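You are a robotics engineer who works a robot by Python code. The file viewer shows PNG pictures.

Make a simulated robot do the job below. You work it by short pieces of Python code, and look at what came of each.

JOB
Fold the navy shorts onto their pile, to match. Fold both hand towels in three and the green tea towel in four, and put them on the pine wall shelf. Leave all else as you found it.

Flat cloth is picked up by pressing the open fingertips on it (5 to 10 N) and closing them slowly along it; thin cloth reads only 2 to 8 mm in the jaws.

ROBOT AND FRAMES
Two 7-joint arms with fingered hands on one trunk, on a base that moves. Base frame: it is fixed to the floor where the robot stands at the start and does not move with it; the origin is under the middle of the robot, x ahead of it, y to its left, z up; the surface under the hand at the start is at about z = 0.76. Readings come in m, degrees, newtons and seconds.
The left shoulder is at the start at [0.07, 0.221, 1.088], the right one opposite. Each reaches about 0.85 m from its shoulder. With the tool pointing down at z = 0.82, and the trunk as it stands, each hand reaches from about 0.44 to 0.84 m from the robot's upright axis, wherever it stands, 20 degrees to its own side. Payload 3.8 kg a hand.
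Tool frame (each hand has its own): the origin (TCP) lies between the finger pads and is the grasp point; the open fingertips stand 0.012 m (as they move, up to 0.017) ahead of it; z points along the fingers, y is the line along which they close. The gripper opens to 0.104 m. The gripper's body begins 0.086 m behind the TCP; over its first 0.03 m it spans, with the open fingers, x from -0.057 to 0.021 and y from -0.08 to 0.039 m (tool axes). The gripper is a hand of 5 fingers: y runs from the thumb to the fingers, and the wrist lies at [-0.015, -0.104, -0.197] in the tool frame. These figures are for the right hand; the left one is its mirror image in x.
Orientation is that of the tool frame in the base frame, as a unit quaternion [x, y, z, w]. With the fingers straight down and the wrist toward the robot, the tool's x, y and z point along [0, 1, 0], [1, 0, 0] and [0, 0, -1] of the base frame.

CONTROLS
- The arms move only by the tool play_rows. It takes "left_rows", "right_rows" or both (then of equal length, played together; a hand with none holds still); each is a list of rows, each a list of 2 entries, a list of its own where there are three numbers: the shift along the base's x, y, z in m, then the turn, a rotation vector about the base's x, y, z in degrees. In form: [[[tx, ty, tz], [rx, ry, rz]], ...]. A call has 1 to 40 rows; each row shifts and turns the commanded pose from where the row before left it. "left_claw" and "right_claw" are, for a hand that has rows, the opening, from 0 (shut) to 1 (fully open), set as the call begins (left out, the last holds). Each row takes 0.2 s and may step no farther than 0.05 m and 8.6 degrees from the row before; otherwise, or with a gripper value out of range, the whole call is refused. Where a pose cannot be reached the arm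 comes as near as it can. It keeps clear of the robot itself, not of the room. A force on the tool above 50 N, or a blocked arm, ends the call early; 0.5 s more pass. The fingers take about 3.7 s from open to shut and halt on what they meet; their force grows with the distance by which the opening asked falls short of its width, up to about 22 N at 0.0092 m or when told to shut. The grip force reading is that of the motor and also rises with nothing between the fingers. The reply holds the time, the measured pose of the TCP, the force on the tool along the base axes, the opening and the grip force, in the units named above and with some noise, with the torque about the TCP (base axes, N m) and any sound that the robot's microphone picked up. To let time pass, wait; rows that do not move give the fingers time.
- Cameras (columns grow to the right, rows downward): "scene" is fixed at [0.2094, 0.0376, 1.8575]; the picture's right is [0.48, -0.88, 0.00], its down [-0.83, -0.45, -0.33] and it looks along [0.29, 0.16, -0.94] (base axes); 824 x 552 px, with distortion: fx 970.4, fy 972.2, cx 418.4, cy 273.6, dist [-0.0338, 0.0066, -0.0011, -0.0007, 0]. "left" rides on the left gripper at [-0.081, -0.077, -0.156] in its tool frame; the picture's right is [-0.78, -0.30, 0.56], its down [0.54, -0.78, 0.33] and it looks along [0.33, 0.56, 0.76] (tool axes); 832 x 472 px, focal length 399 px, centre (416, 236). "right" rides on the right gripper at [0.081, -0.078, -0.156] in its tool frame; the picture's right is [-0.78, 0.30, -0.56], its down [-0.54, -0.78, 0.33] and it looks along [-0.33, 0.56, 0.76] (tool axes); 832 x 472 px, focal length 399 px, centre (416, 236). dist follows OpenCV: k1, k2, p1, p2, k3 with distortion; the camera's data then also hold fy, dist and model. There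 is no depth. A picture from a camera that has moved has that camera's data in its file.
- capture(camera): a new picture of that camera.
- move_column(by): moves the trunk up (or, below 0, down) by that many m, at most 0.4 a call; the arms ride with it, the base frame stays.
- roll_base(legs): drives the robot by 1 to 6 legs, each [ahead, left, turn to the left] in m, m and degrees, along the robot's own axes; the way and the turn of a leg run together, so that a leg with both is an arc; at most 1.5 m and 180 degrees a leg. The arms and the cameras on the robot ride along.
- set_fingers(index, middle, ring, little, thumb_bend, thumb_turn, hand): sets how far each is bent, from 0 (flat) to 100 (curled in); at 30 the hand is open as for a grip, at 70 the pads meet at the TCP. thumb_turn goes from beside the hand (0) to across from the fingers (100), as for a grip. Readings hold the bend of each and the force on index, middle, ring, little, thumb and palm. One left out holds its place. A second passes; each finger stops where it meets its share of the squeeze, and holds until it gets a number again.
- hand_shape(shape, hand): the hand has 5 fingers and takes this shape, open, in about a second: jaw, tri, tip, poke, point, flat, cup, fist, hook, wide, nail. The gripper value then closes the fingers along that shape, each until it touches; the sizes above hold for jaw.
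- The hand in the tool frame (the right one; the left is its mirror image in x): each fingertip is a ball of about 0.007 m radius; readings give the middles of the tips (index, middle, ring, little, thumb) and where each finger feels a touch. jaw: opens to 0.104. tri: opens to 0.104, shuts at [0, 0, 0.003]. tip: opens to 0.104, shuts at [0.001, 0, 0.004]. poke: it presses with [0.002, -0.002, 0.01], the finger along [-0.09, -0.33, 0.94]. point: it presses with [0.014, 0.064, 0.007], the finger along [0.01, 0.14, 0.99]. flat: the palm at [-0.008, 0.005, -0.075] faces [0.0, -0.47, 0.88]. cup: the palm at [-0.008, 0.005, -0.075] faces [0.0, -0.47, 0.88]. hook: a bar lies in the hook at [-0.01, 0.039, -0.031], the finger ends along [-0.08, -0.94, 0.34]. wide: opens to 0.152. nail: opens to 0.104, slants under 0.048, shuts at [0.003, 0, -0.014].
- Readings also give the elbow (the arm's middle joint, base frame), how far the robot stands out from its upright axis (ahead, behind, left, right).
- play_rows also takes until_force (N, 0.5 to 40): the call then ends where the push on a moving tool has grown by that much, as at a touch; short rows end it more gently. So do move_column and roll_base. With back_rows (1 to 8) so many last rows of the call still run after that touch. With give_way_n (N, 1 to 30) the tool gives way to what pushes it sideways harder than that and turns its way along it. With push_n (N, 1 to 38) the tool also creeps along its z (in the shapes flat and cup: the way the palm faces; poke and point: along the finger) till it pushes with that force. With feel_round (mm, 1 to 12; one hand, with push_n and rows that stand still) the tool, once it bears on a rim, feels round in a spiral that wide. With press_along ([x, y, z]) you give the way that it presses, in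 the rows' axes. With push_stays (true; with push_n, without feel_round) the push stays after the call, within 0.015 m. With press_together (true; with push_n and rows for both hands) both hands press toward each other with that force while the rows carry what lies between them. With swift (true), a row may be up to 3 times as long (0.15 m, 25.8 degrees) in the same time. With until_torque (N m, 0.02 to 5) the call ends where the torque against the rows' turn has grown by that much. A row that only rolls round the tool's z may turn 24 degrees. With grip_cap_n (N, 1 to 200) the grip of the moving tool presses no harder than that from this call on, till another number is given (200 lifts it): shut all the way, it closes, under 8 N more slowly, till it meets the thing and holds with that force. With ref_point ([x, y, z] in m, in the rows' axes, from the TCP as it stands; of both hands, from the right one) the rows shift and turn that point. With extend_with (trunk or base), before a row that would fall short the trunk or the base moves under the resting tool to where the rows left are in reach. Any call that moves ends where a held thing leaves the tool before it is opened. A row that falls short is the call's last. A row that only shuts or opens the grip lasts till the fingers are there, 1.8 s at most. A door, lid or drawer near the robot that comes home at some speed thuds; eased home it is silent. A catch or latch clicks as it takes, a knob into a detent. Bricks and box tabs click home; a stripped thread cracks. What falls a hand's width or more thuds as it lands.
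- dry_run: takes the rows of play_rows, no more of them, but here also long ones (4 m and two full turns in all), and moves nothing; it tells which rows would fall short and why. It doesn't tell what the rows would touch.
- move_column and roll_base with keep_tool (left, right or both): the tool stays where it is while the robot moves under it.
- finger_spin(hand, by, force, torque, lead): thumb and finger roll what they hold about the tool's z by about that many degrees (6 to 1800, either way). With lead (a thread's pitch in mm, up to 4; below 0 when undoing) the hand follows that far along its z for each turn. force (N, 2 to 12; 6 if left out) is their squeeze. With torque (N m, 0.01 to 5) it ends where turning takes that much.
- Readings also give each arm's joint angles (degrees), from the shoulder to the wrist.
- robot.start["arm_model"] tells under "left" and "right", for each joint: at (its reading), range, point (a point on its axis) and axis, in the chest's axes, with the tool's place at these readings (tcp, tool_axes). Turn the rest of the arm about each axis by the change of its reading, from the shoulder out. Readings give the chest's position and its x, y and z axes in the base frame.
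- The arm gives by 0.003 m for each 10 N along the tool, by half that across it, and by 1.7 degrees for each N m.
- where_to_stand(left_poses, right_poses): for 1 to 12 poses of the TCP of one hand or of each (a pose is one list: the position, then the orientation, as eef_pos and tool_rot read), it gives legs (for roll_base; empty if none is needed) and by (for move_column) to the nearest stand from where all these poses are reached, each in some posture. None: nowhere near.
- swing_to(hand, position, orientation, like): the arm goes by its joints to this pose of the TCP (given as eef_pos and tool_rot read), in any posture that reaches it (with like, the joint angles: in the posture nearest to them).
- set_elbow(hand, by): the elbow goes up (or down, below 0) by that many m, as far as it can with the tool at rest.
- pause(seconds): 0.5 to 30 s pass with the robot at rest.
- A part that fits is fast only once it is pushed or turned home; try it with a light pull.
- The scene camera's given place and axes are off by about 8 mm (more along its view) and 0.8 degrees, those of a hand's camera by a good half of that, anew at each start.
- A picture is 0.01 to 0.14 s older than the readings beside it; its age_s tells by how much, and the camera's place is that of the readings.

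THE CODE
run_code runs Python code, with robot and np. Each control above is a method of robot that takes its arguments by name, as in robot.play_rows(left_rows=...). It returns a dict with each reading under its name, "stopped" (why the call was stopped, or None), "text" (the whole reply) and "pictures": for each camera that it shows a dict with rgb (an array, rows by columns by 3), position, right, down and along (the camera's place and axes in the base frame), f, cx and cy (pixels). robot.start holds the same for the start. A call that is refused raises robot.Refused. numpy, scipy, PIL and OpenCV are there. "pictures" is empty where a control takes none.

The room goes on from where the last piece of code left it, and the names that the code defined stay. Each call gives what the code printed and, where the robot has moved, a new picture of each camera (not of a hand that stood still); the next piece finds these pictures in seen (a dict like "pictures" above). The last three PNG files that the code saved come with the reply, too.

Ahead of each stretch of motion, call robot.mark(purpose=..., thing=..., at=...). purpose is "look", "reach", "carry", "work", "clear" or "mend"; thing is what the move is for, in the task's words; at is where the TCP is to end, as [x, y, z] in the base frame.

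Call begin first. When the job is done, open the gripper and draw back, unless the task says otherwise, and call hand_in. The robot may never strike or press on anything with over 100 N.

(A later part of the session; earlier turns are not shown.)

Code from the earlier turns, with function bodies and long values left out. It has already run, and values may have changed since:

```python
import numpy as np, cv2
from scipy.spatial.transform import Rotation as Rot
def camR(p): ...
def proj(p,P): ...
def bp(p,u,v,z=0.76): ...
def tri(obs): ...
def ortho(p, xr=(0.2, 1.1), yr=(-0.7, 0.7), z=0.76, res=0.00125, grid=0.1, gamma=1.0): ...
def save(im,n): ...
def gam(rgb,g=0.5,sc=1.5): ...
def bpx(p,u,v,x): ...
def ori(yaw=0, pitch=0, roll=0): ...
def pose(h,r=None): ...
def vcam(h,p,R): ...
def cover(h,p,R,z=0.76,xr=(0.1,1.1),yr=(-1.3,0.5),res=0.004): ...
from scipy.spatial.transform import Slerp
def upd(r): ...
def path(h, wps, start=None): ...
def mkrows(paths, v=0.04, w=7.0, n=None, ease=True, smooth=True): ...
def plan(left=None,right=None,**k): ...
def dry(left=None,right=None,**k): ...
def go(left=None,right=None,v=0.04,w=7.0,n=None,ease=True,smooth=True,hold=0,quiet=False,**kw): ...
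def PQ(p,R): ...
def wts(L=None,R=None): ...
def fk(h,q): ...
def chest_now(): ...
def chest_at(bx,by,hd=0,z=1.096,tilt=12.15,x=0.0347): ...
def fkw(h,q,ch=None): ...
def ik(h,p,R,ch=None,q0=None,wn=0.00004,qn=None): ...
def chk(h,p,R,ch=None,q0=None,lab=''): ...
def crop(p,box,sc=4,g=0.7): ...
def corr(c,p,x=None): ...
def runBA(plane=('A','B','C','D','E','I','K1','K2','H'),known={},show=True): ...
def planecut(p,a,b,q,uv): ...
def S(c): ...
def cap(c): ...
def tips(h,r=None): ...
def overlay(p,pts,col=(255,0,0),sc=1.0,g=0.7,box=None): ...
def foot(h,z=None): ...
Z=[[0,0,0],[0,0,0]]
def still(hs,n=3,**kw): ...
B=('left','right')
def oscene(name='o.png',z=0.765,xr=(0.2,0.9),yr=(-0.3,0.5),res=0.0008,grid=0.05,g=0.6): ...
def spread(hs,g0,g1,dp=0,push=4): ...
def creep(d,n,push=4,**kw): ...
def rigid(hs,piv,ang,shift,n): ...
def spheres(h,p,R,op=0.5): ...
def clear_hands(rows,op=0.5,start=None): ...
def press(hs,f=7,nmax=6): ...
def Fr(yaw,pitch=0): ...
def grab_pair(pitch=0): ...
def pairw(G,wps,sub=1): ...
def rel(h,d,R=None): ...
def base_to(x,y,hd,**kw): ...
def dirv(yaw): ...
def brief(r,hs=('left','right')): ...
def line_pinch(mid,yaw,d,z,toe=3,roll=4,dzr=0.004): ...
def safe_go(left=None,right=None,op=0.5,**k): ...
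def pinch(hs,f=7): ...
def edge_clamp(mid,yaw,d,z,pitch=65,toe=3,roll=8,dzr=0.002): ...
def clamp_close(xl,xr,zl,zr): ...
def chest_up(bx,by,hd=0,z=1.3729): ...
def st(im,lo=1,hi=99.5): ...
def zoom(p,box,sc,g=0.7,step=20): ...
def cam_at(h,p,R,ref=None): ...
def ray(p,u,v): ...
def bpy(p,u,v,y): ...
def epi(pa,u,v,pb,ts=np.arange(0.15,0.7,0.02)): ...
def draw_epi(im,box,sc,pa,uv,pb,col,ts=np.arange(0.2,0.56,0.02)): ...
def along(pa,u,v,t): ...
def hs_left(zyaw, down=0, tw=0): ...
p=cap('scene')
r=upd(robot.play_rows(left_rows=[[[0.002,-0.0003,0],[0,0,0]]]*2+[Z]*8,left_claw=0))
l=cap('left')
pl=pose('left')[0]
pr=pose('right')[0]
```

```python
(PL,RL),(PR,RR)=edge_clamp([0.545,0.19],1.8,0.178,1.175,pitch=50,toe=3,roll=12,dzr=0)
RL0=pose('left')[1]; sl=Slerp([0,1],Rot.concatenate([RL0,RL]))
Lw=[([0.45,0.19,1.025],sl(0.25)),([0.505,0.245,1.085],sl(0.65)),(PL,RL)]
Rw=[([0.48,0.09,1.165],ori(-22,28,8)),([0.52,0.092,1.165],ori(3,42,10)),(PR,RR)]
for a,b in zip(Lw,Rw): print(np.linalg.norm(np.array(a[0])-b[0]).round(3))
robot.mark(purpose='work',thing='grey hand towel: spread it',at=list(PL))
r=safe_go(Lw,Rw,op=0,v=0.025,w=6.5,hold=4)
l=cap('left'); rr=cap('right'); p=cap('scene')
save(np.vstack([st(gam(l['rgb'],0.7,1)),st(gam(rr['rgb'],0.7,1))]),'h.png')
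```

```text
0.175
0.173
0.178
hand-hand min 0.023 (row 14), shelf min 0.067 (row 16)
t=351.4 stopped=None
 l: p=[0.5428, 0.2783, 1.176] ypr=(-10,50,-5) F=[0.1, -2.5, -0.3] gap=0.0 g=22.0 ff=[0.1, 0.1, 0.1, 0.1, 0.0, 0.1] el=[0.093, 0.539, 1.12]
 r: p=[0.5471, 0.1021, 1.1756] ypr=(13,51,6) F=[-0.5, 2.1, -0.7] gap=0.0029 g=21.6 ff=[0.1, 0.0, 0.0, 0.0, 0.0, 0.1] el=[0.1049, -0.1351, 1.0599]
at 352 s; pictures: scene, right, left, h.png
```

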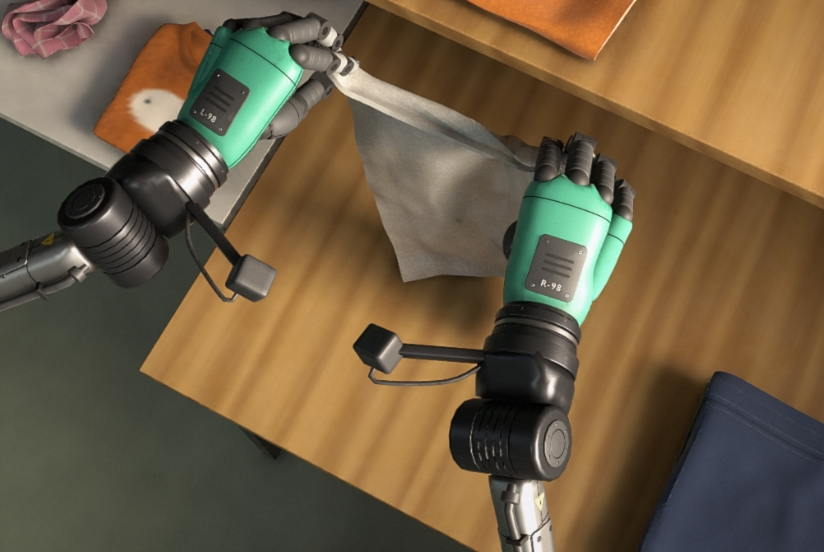

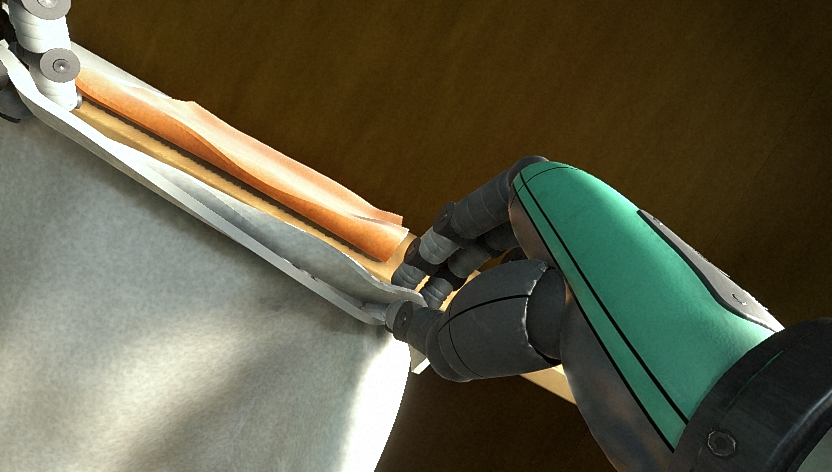

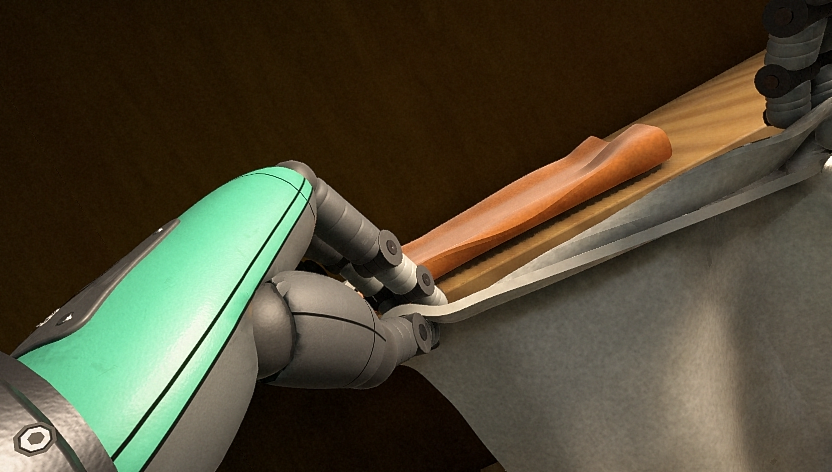

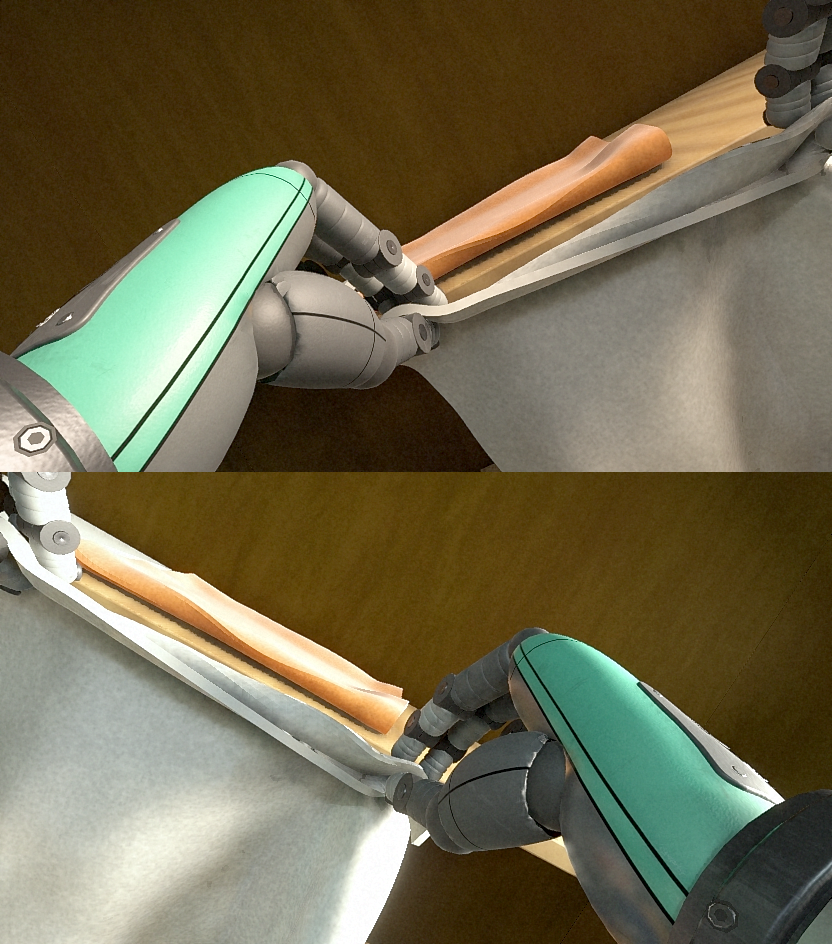

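```python
p=cap('scene')
save(zoom(p,(320,40,560,300),4),'c.png')
for uv in ((403,281),(440,276),(503,278),(385,215),(360,140)):
    print(uv,[bp(p,*uv,z).round(3) for z in (0.765,0.80,0.85,0.95,1.05)])
```

```text
(403, 281) [array([0.532, 0.224, 0.765]), array([0.521, 0.218, 0.8  ]), array([0.507, 0.21 , 0.85 ]), array([0.477, 0.193, 0.95 ]), array([0.448, 0.176, 1.05 ])]
(440, 276) [array([0.559, 0.189, 0.765]), array([0.547, 0.184, 0.8  ]), array([0.532, 0.177, 0.85 ]), array([0.5  , 0.163, 0.95 ]), array([0.468, 0.15 , 1.05 ])]
(503, 278) [array([0.593, 0.122, 0.765]), array([0.581, 0.12 , 0.8  ]), array([0.563, 0.116, 0.85 ]), array([0.528, 0.108, 0.95 ]), array([0.494, 0.1  , 1.05 ])]
(385, 215) [array([0.595, 0.285, 0.765]), array([0.582, 0.277, 0.8  ]), array([0.565, 0.266, 0.85 ]), array([0.53 , 0.243, 0.95 ]), array([0.495, 0.22 , 1.05 ])]
(360, 140) [array([0.667, 0.362, 0.765]), array([0.653, 0.352, 0.8  ]), array([0.632, 0.337, 0.85 ]), array([0.59 , 0.307, 0.95 ]), array([0.548, 0.278, 1.05 ])]
at 356 s; pictures: c.png
```

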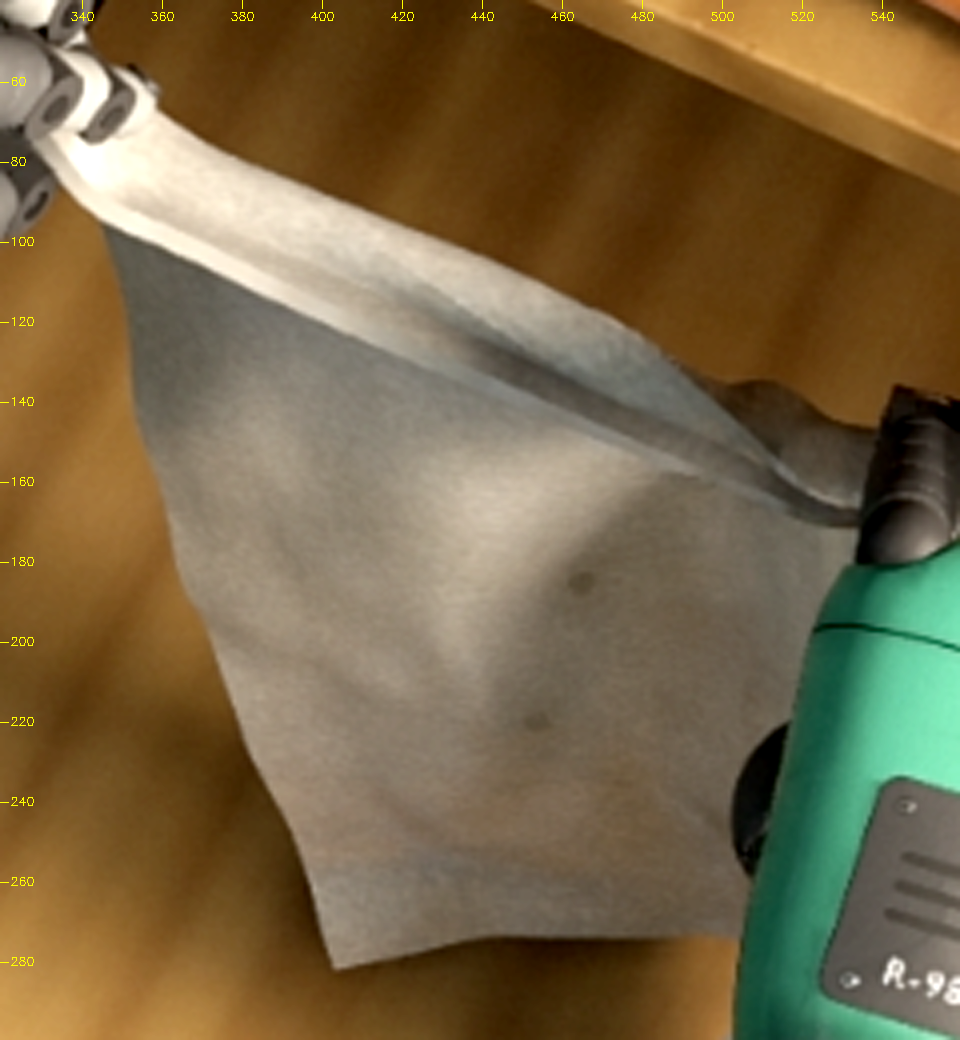

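```python
def skewpair(M,yaw,pitch,d,delta,dirv_,toe=3,roll=12):
    (PL,RL),(PR,RR)=edge_clamp(M[:2],yaw,d,M[2],pitch=pitch,toe=toe,roll=roll,dzr=0)
    u=np.array(dirv_,float); u/=np.linalg.norm(u)
    return (PL+u*delta/2,RL),(PR-u*delta/2,RR)
a,b=skewpair([0.555,0.19,1.14],0,50,0.170,0.035,[0,0,1])
r=safe_go([a],[b],op=0,v=0.012,hold=3)
p=cap('scene'); save(zoom(p,(300,40,600,340),3.5),'c.png')
```

```text
hand-hand min 0.030 (row 2), shelf min 0.059 (row 5)
t=360.9 stopped=None
 l: p=[0.555, 0.2752, 1.1562] ypr=(-11,50,-5) F=[0.3, -2.0, -0.3] gap=0.0 g=21.8 ff=[0.1, 0.0, 0.0, 0.1, 0.0, 0.1] el=[0.0969, 0.534, 1.1109]
 r: p=[0.5549, 0.105, 1.1222] ypr=(11,50,6) F=[0.1, 1.5, 0.0] gap=0.0029 g=22.0 ff=[0.1, 0.0, 0.0, 0.0, 0.0, 0.0] el=[0.101, -0.1307, 1.0301]
at 361 s; pictures: scene, right, left, c.png
```

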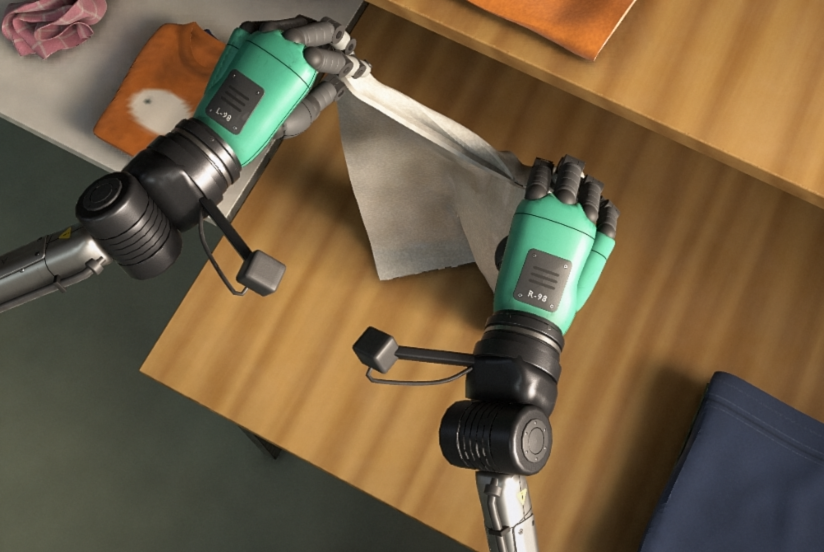

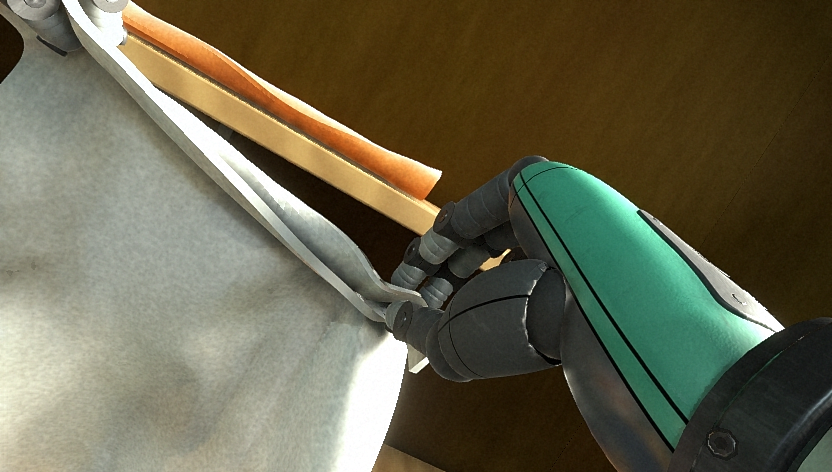

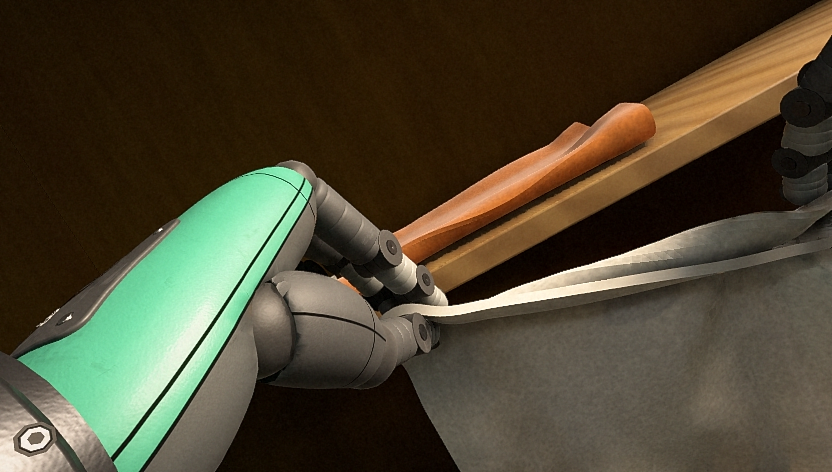

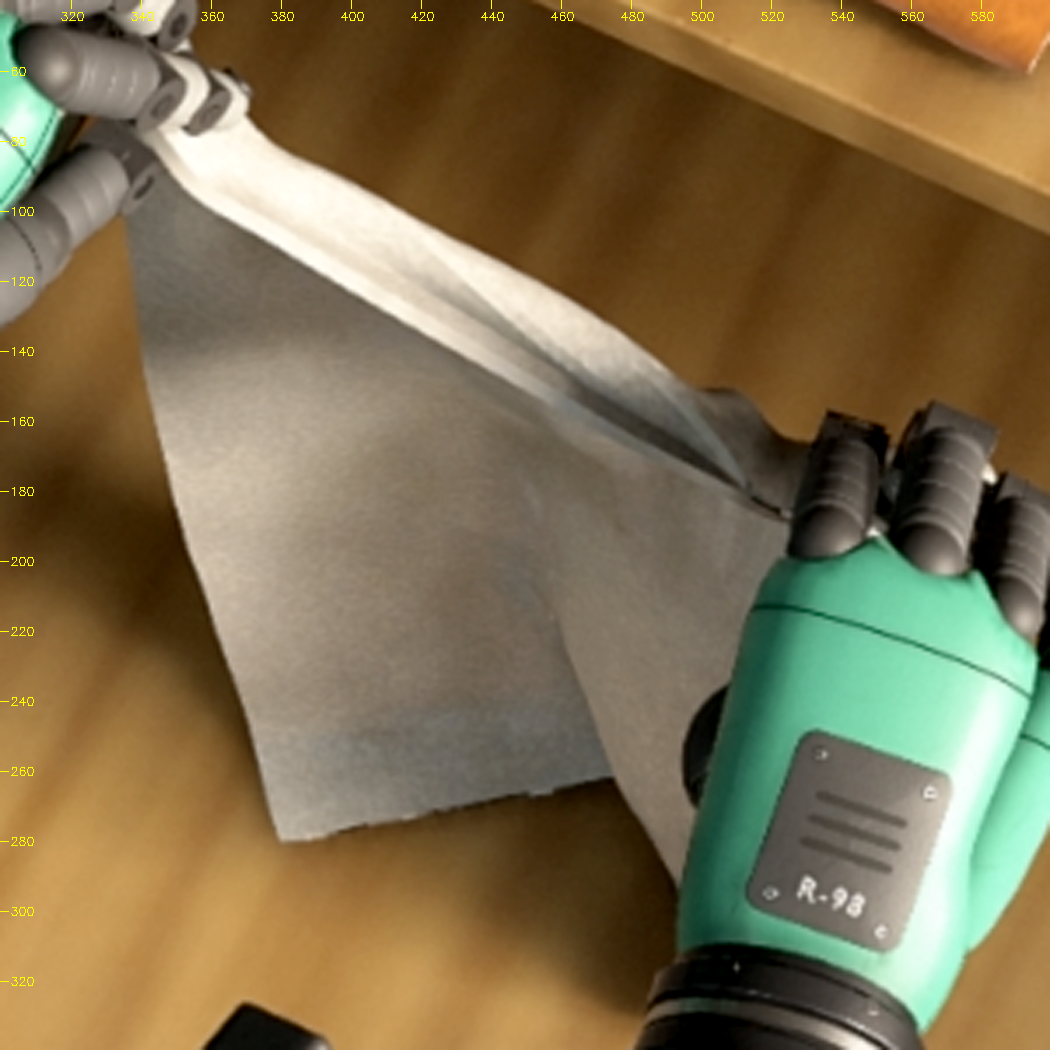

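```python
robot.mark(purpose='mend',thing='grey hand towel: let its end hang free',at=[0.575,0.275,1.207])
a,b=skewpair([0.575,0.19,1.19],0,54,0.168,0.035,[0,0,1])
r=safe_go([a],[b],op=0,v=0.015,hold=5)
p=cap('scene'); save(zoom(p,(300,0,600,320),3.3),'c.png')
```

```text
hand-hand min 0.030 (row 4), shelf min 0.042 (row 4)
t=364.0 stopped=None
 l: p=[0.575, 0.2736, 1.2075] ypr=(-11,54,-5) F=[0.1, -1.6, -0.3] gap=0.0 g=22.1 ff=[0.0, 0.0, 0.1, 0.0, 0.0, 0.1] el=[0.104, 0.5101, 1.1341]
 r: p=[0.5755, 0.1055, 1.1723] ypr=(11,54,5) F=[-0.2, 1.2, -0.4] gap=0.0026 g=21.3 ff=[0.1, 0.0, 0.0, 0.0, 0.0, 0.0] el=[0.1118, -0.112, 1.0551]
at 364 s; pictures: scene, right, left, c.png
```

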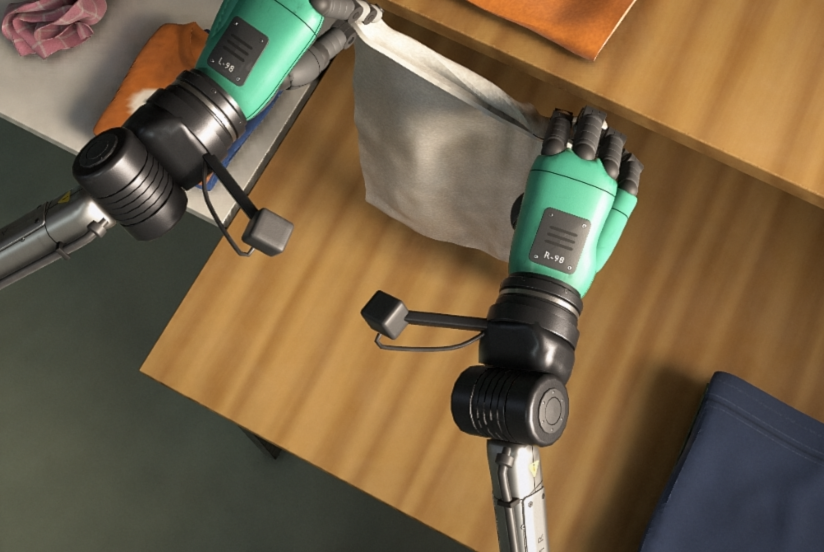

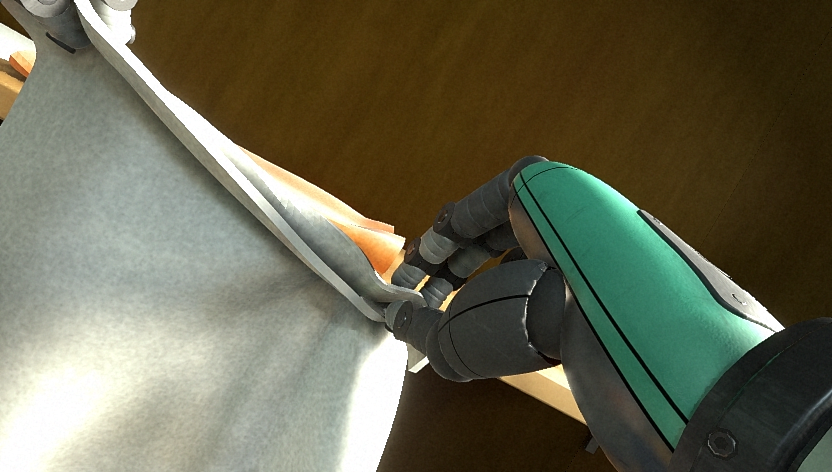

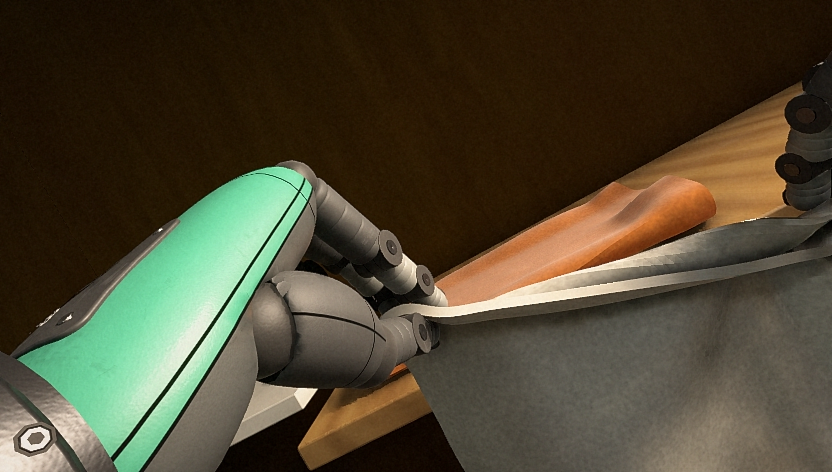

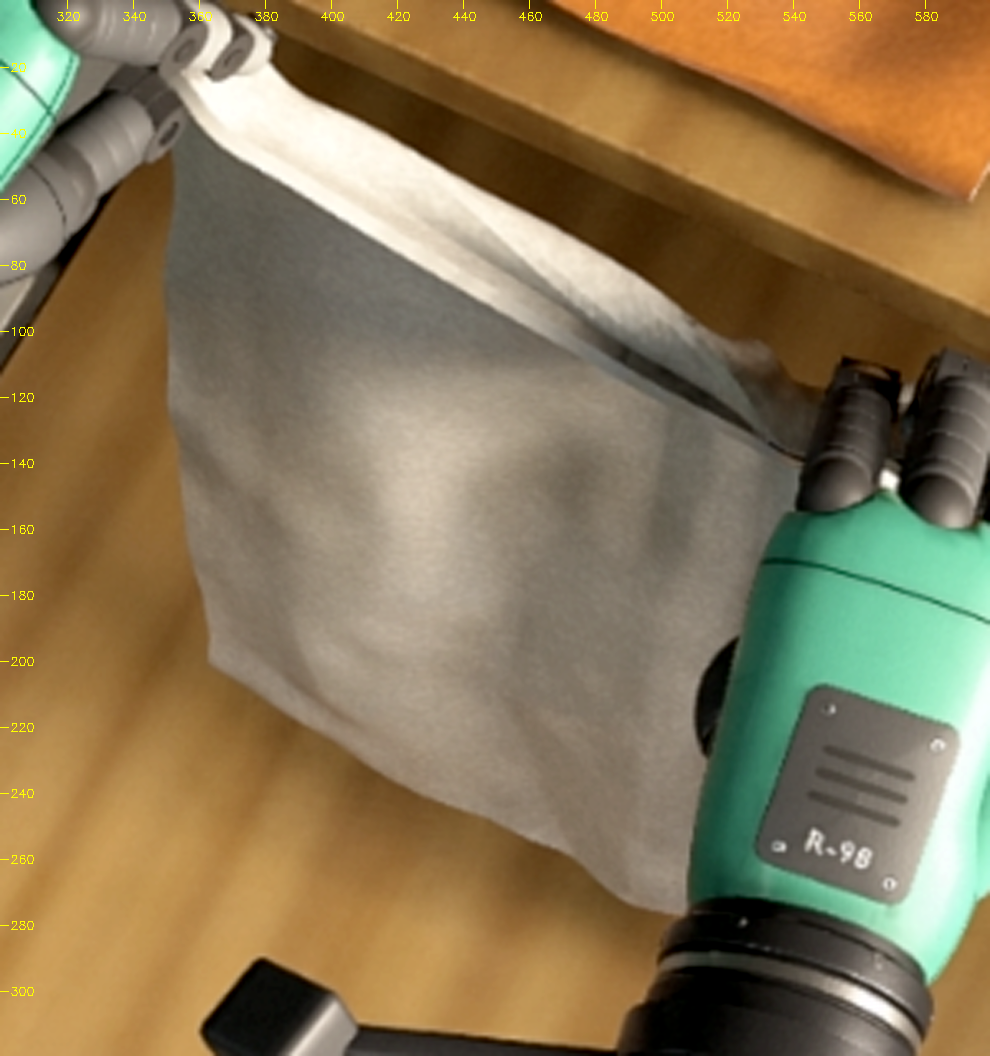

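```python
W=[([0.558,0.19,1.166],54),([0.52,0.19,1.144],52),([0.48,0.19,1.107],49),([0.295,0.19,0.92],40)]
ab=[skewpair(M,0,pt,0.168,0.035,[0,0,1]) for M,pt in W]
robot.mark(purpose='work',thing='grey hand towel: lay it flat',at=[0.295,0.274,0.937])
r=safe_go([a for a,b in ab],[b for a,b in ab],op=0,v=0.025)
p=oscene(xr=(0.2,0.7),yr=(-0.05,0.45),res=0.0006)
```

```text
hand-hand min 0.030 (row 0), shelf min 0.046 (row 0)
t=369.0 stopped=None
 l: p=[0.2939, 0.2744, 0.9378] ypr=(-10,41,-7) F=[0.2, -0.6, 0.3] gap=0.0 g=22.1 ff=[0.0, 0.0, 0.1, 0.0, 0.0, 0.0] el=[-0.009, 0.649, 1.026]
 r: p=[0.2943, 0.1063, 0.903] ypr=(10,41,7) F=[0.1, -0.3, -0.5] gap=0.0029 g=22.1 ff=[0.1, 0.0, 0.0, 0.1, 0.0, 0.0] el=[-0.051, -0.2432, 0.922]
at 369 s; pictures: scene, right, left, o.png
```

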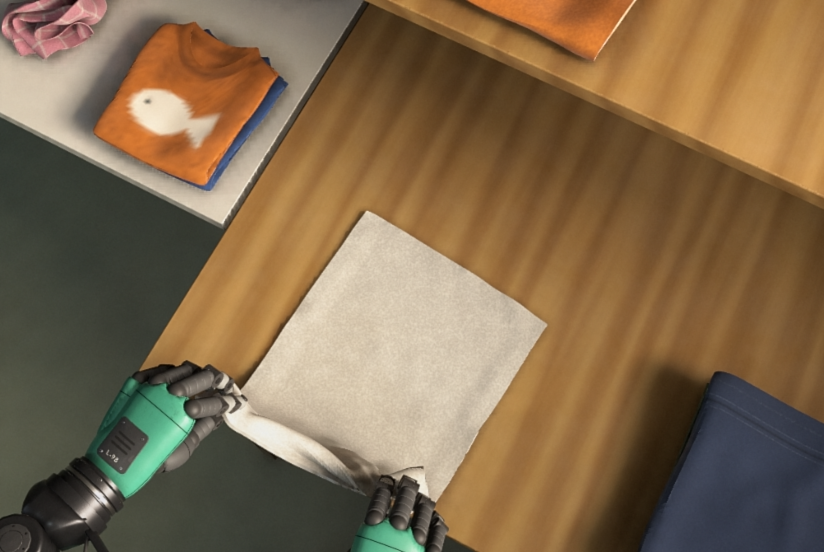

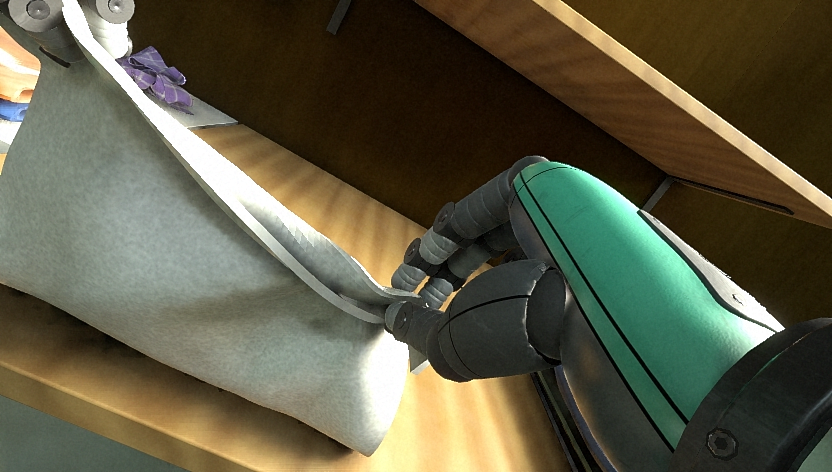

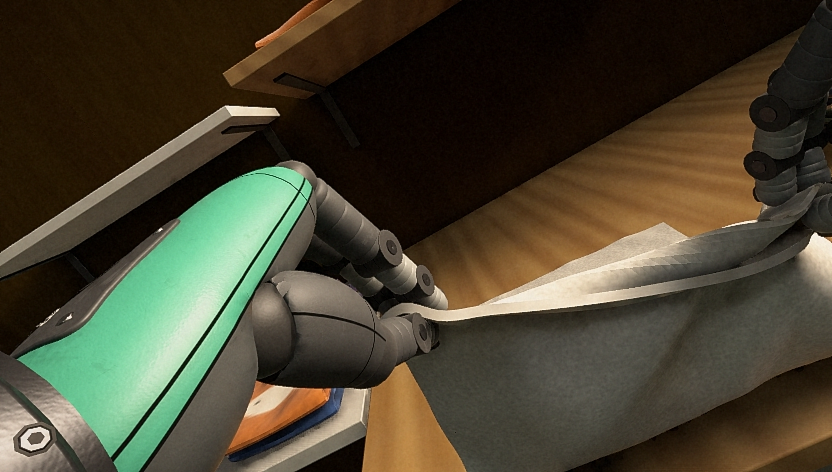

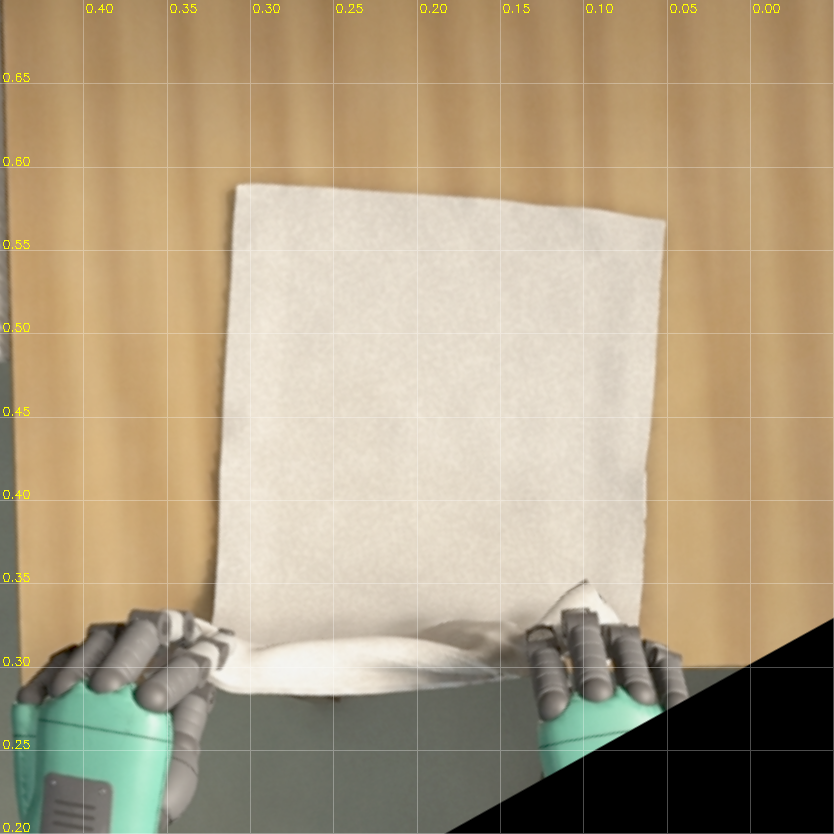

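```python
zt=0.762
def pr_(pt,yaw=-3.6,toe=3,roll=12): F=Fr(yaw,pt); return F*ori(-toe,0,-roll),F*ori(toe,0,roll)
Lp=[(0.285,0.284,0.138,33),(0.30,0.288,0.119,27),(0.34,0.289,0.104,20),(0.377,0.289,0.071,11),(0.399,0.288,0.034,3)]
Rp_=[(0.270,0.118,0.088,33),(0.279,0.122,0.074,25),(0.304,0.123,0.065,14),(0.328,0.123,0.049,2),(0.343,0.123,0.033,-10)]
Lw=[([x,y,zt+h],pr_(pt)[0]) for x,y,h,pt in Lp]; Rw=[([x,y,zt+h],pr_(pt)[1]) for x,y,h,pt in Rp_]
print([np.linalg.norm(np.array(a[0])-b[0]).round(3) for a,b in zip(Lw,Rw)])
robot.mark(purpose='work',thing='grey hand towel: fold the near third over',at=[0.40,0.288,0.79])
r=safe_go(Lw,Rw,op=0,v=0.02,w=5)
p=oscene(xr=(0.2,0.7),yr=(-0.05,0.45),res=0.0006)
```

```text
[np.float64(0.174), np.float64(0.173), np.float64(0.174), np.float64(0.174), np.float64(0.174)]
hand-hand min 0.024 (row 11), shelf min 0.309 (row 9)
t=372.4 stopped=None
 l: p=[0.3993, 0.2875, 0.796] ypr=(-7,3,-12) F=[-0.5, -0.7, -0.3] gap=0.0 g=22.3 ff=[0.0, 0.1, 0.0, 0.1, 0.0, 0.0] el=[0.0601, 0.585, 1.028]
 r: p=[0.3431, 0.1229, 0.7952] ypr=(-2,-11,12) F=[0.1, 0.8, 0.5] gap=0.0029 g=22.1 ff=[0.0, 0.0, 0.0, 0.1, 0.0, 0.0] el=[0.0401, -0.1542, 0.9228]
at 372 s; pictures: scene, right, left, o.png
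```

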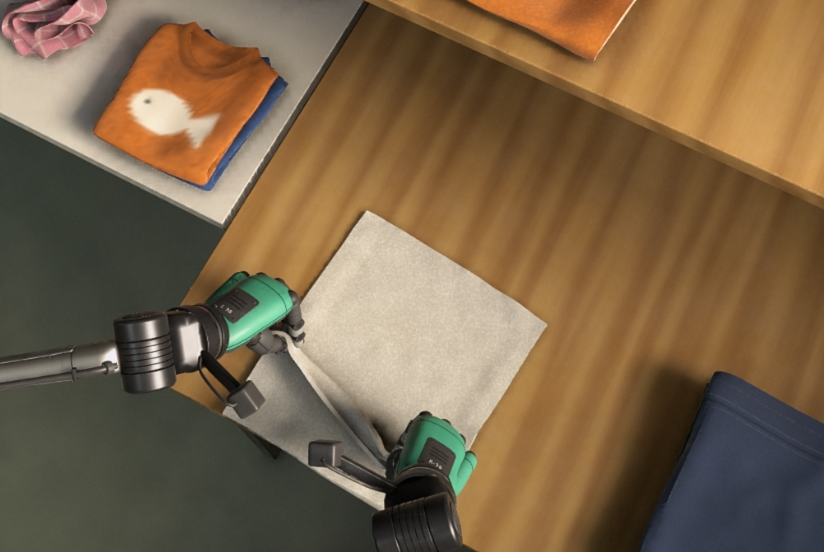

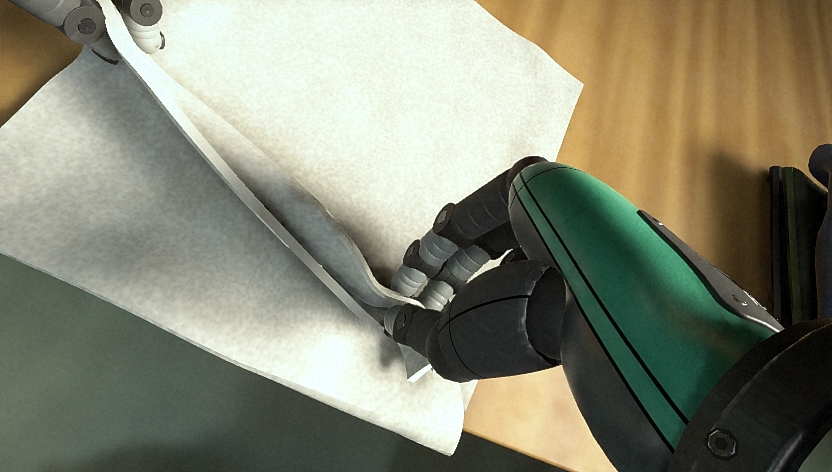

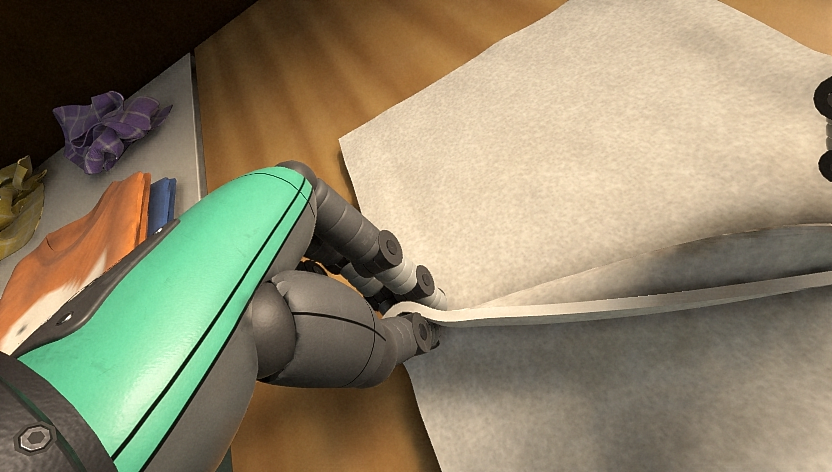

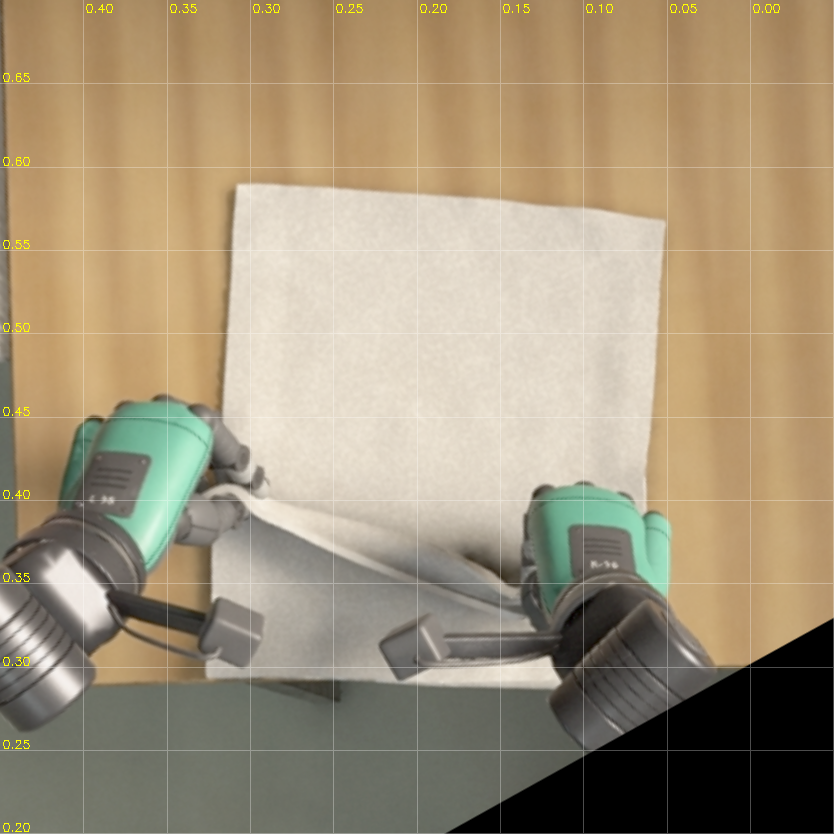

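```python
r=go([([0.402,0.287,zt+0.023],pr_(0)[0])],[([0.340,0.121,zt+0.025],pr_(-16)[1])],v=0.008,w=3,quiet=True)
robot.mark(purpose='clear',thing='grey hand towel: let go of the flap',at=[0.40,0.12,0.83])
r=still(B,5,left_claw=0.3,right_claw=0.3)
p=oscene(xr=(0.2,0.7),yr=(-0.05,0.45),res=0.0006)
```

```text
t=376.3 stopped=None
 l: p=[0.4019, 0.2876, 0.7852] ypr=(-7,-0,-12) F=[-0.1, -0.3, 0.6] gap=0.0325 g=0.1 ff=[0.0, 0.0, 0.0, 0.0, 0.0, 0.1] el=[0.066, 0.576, 1.026]
 r: p=[0.3419, 0.1214, 0.7924] ypr=(-4,-16,12) F=[1.1, -0.2, 4.9] gap=0.032 g=0.0 ff=[0.0, 0.1, 0.1, 0.0, 0.0, 0.0] el=[0.0481, -0.1451, 0.927]
at 376 s; pictures: scene, right, left, o.png
```

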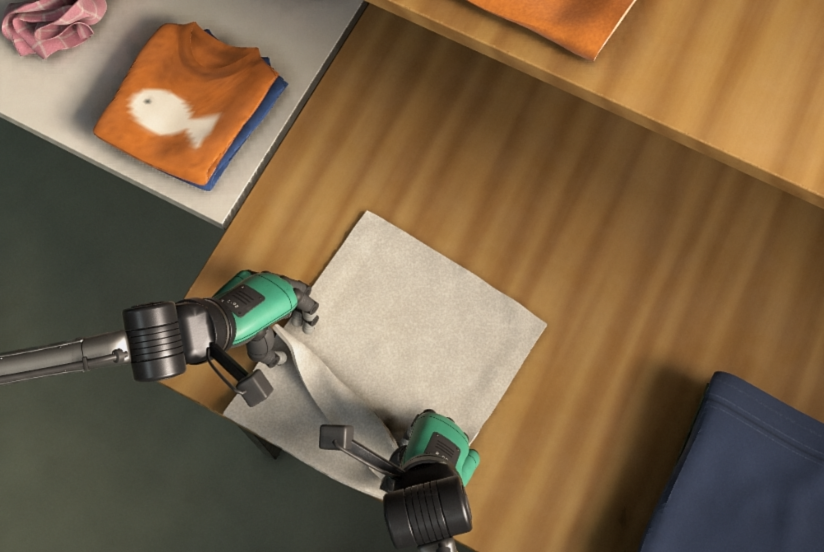

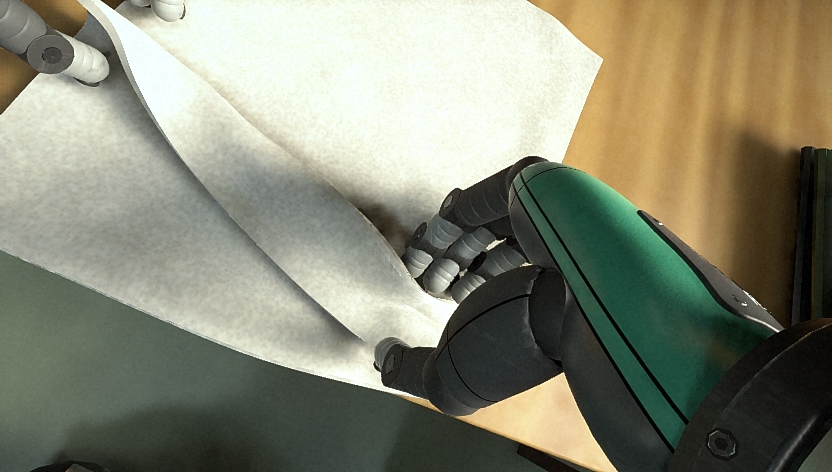

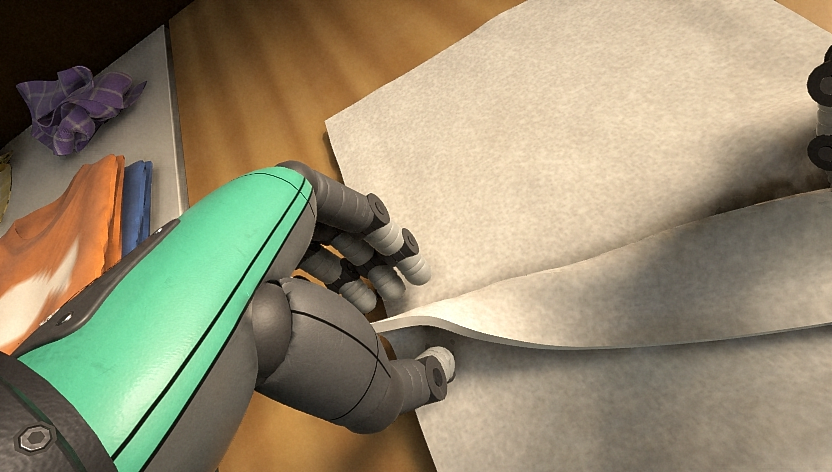

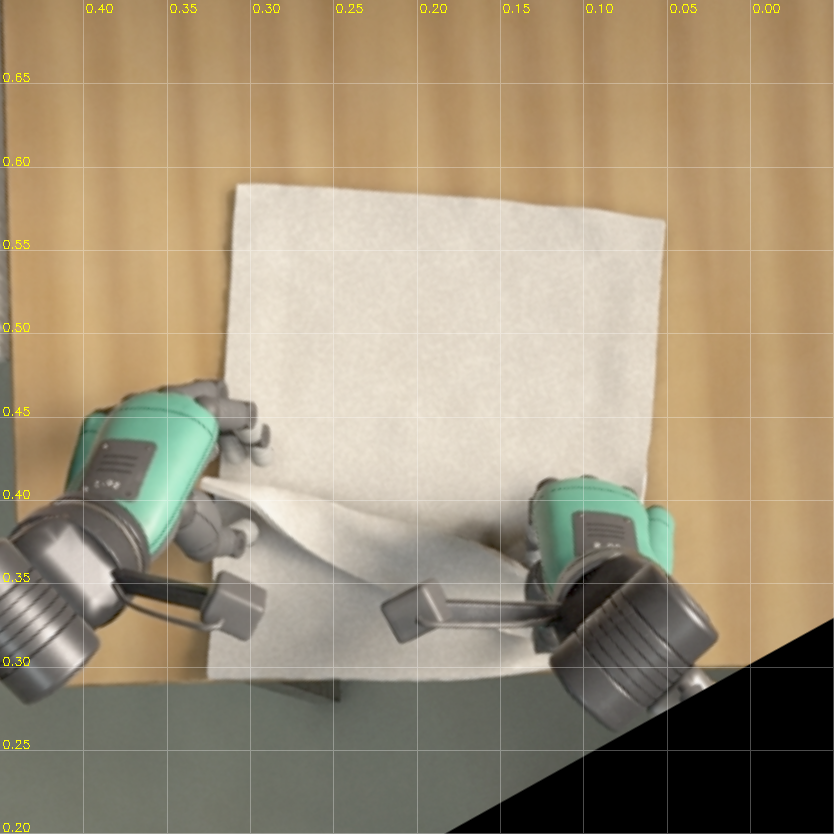

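```python
print(tips('right'),tips('left'))
robot.mark(purpose='mend',thing='grey hand towel: turned-back strip of the flap',at=[0.31,0.125,0.81])
r=upd(robot.play_rows(right_rows=[[[-0.0055,0,0.0003],[0,0,0]]]*4+[Z])); brief(r,['right'])
r=go(right=[([0.318,0.121,0.808],None),([0.30,0.125,0.82],ori(-2,10,10))],v=0.02,w=7)
p=oscene(xr=(0.2,0.7),yr=(-0.05,0.45),res=0.0006); l=cap('left'); rr=cap('right')
```

```text
[[0.36331653 0.12794043 0.78374177]
 [0.36266188 0.11135162 0.78004953]
 [0.36280245 0.09471147 0.77920948]
 [0.36597361 0.07728225 0.78776905]
 [0.31955194 0.1225708  0.79599076]] [[0.42292108 0.27881179 0.78202168]
 [0.42569128 0.29491685 0.77940959]
 [0.42850216 0.31219056 0.77981953]
 [0.43216334 0.32886698 0.78739467]
 [0.37847906 0.29055168 0.78253404]]
t=377.8 stopped=None
 r: p=[0.3195, 0.1208, 0.7909] ypr=(-4,-16,12) F=[2.7, 0.1, 5.8] gap=0.032 g=0.1 ff=[0.1, 0.0, 0.0, 0.0, 0.1, 0.0] el=[0.0367, -0.1559, 0.9201]
t=379.3 stopped=None
 r: p=[0.2984, 0.1252, 0.8171] ypr=(-2,10,10) F=[-0.1, -0.6, -0.4] gap=0.032 g=0.0 ff=[0.0, 0.1, 0.0, 0.0, 0.0, 0.1] el=[-0.003, -0.1889, 0.9049]
at 380 s; pictures: scene, right, o.png
```

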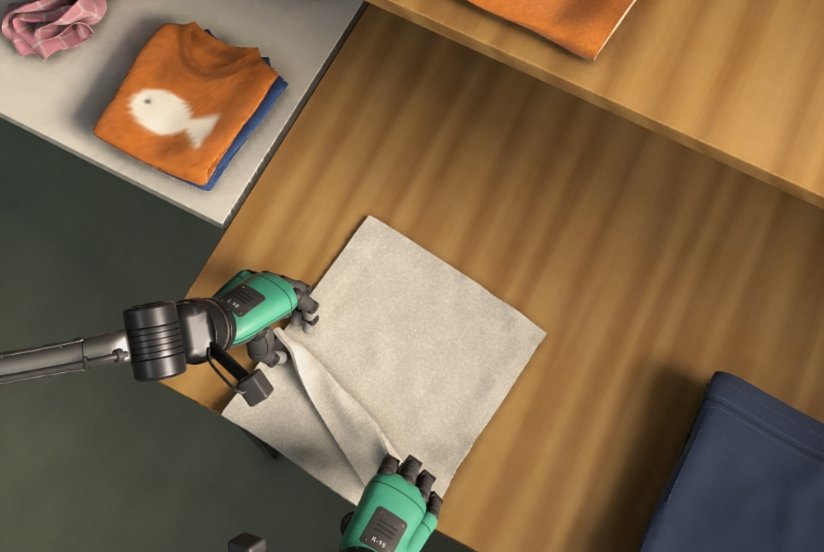

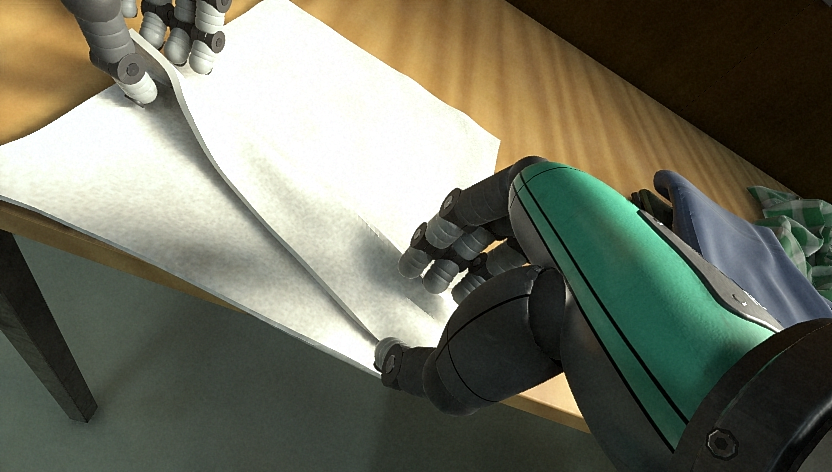

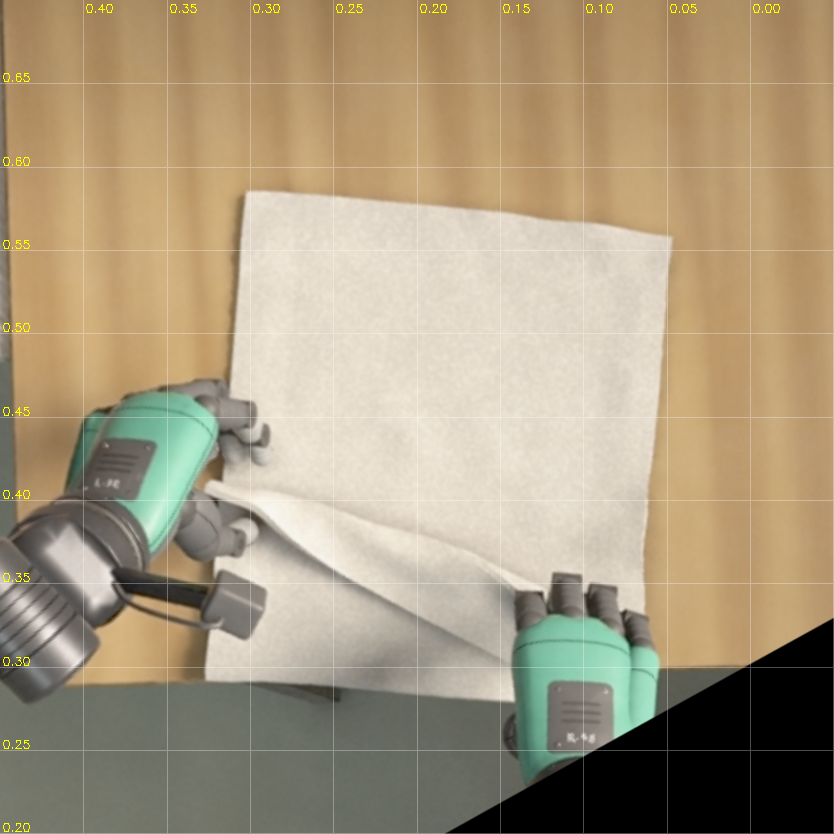

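```python
RL=pose('left')[1]
r=safe_go(left=[([0.435,0.275,0.787],RL),([0.45,0.235,0.788],RL),([0.445,0.20,0.789],RL)],right=[([0.285,0.11,0.822],ori(3,25,10)),([0.26,0.085,0.815],ori(6,45,6)),([0.245,0.07,0.80],ori(8,62,3))],op=0.3,v=0.015,w=7)
p=oscene(xr=(0.2,0.7),yr=(-0.05,0.45),res=0.0006); l=cap('left'); rr=cap('right')
```

```text
hand-hand min 0.099 (row 0), shelf min 0.264 (row 5)
t=382.0 stopped=None
 l: p=[0.4454, 0.2002, 0.7893] ypr=(-6,-0,-12) F=[0.1, -0.3, 0.3] gap=0.0325 g=0.1 ff=[0.1, 0.1, 0.0, 0.0, 0.0, 0.1] el=[0.1059, 0.487, 1.0211]
 r: p=[0.2451, 0.0704, 0.7993] ypr=(8,62,3) F=[0.1, -0.8, -0.4] gap=0.032 g=0.0 ff=[0.0, 0.1, 0.0, 0.0, 0.0, 0.0] el=[-0.1251, -0.251, 0.9001]
at 382 s; pictures: scene, right, left, o.png
```

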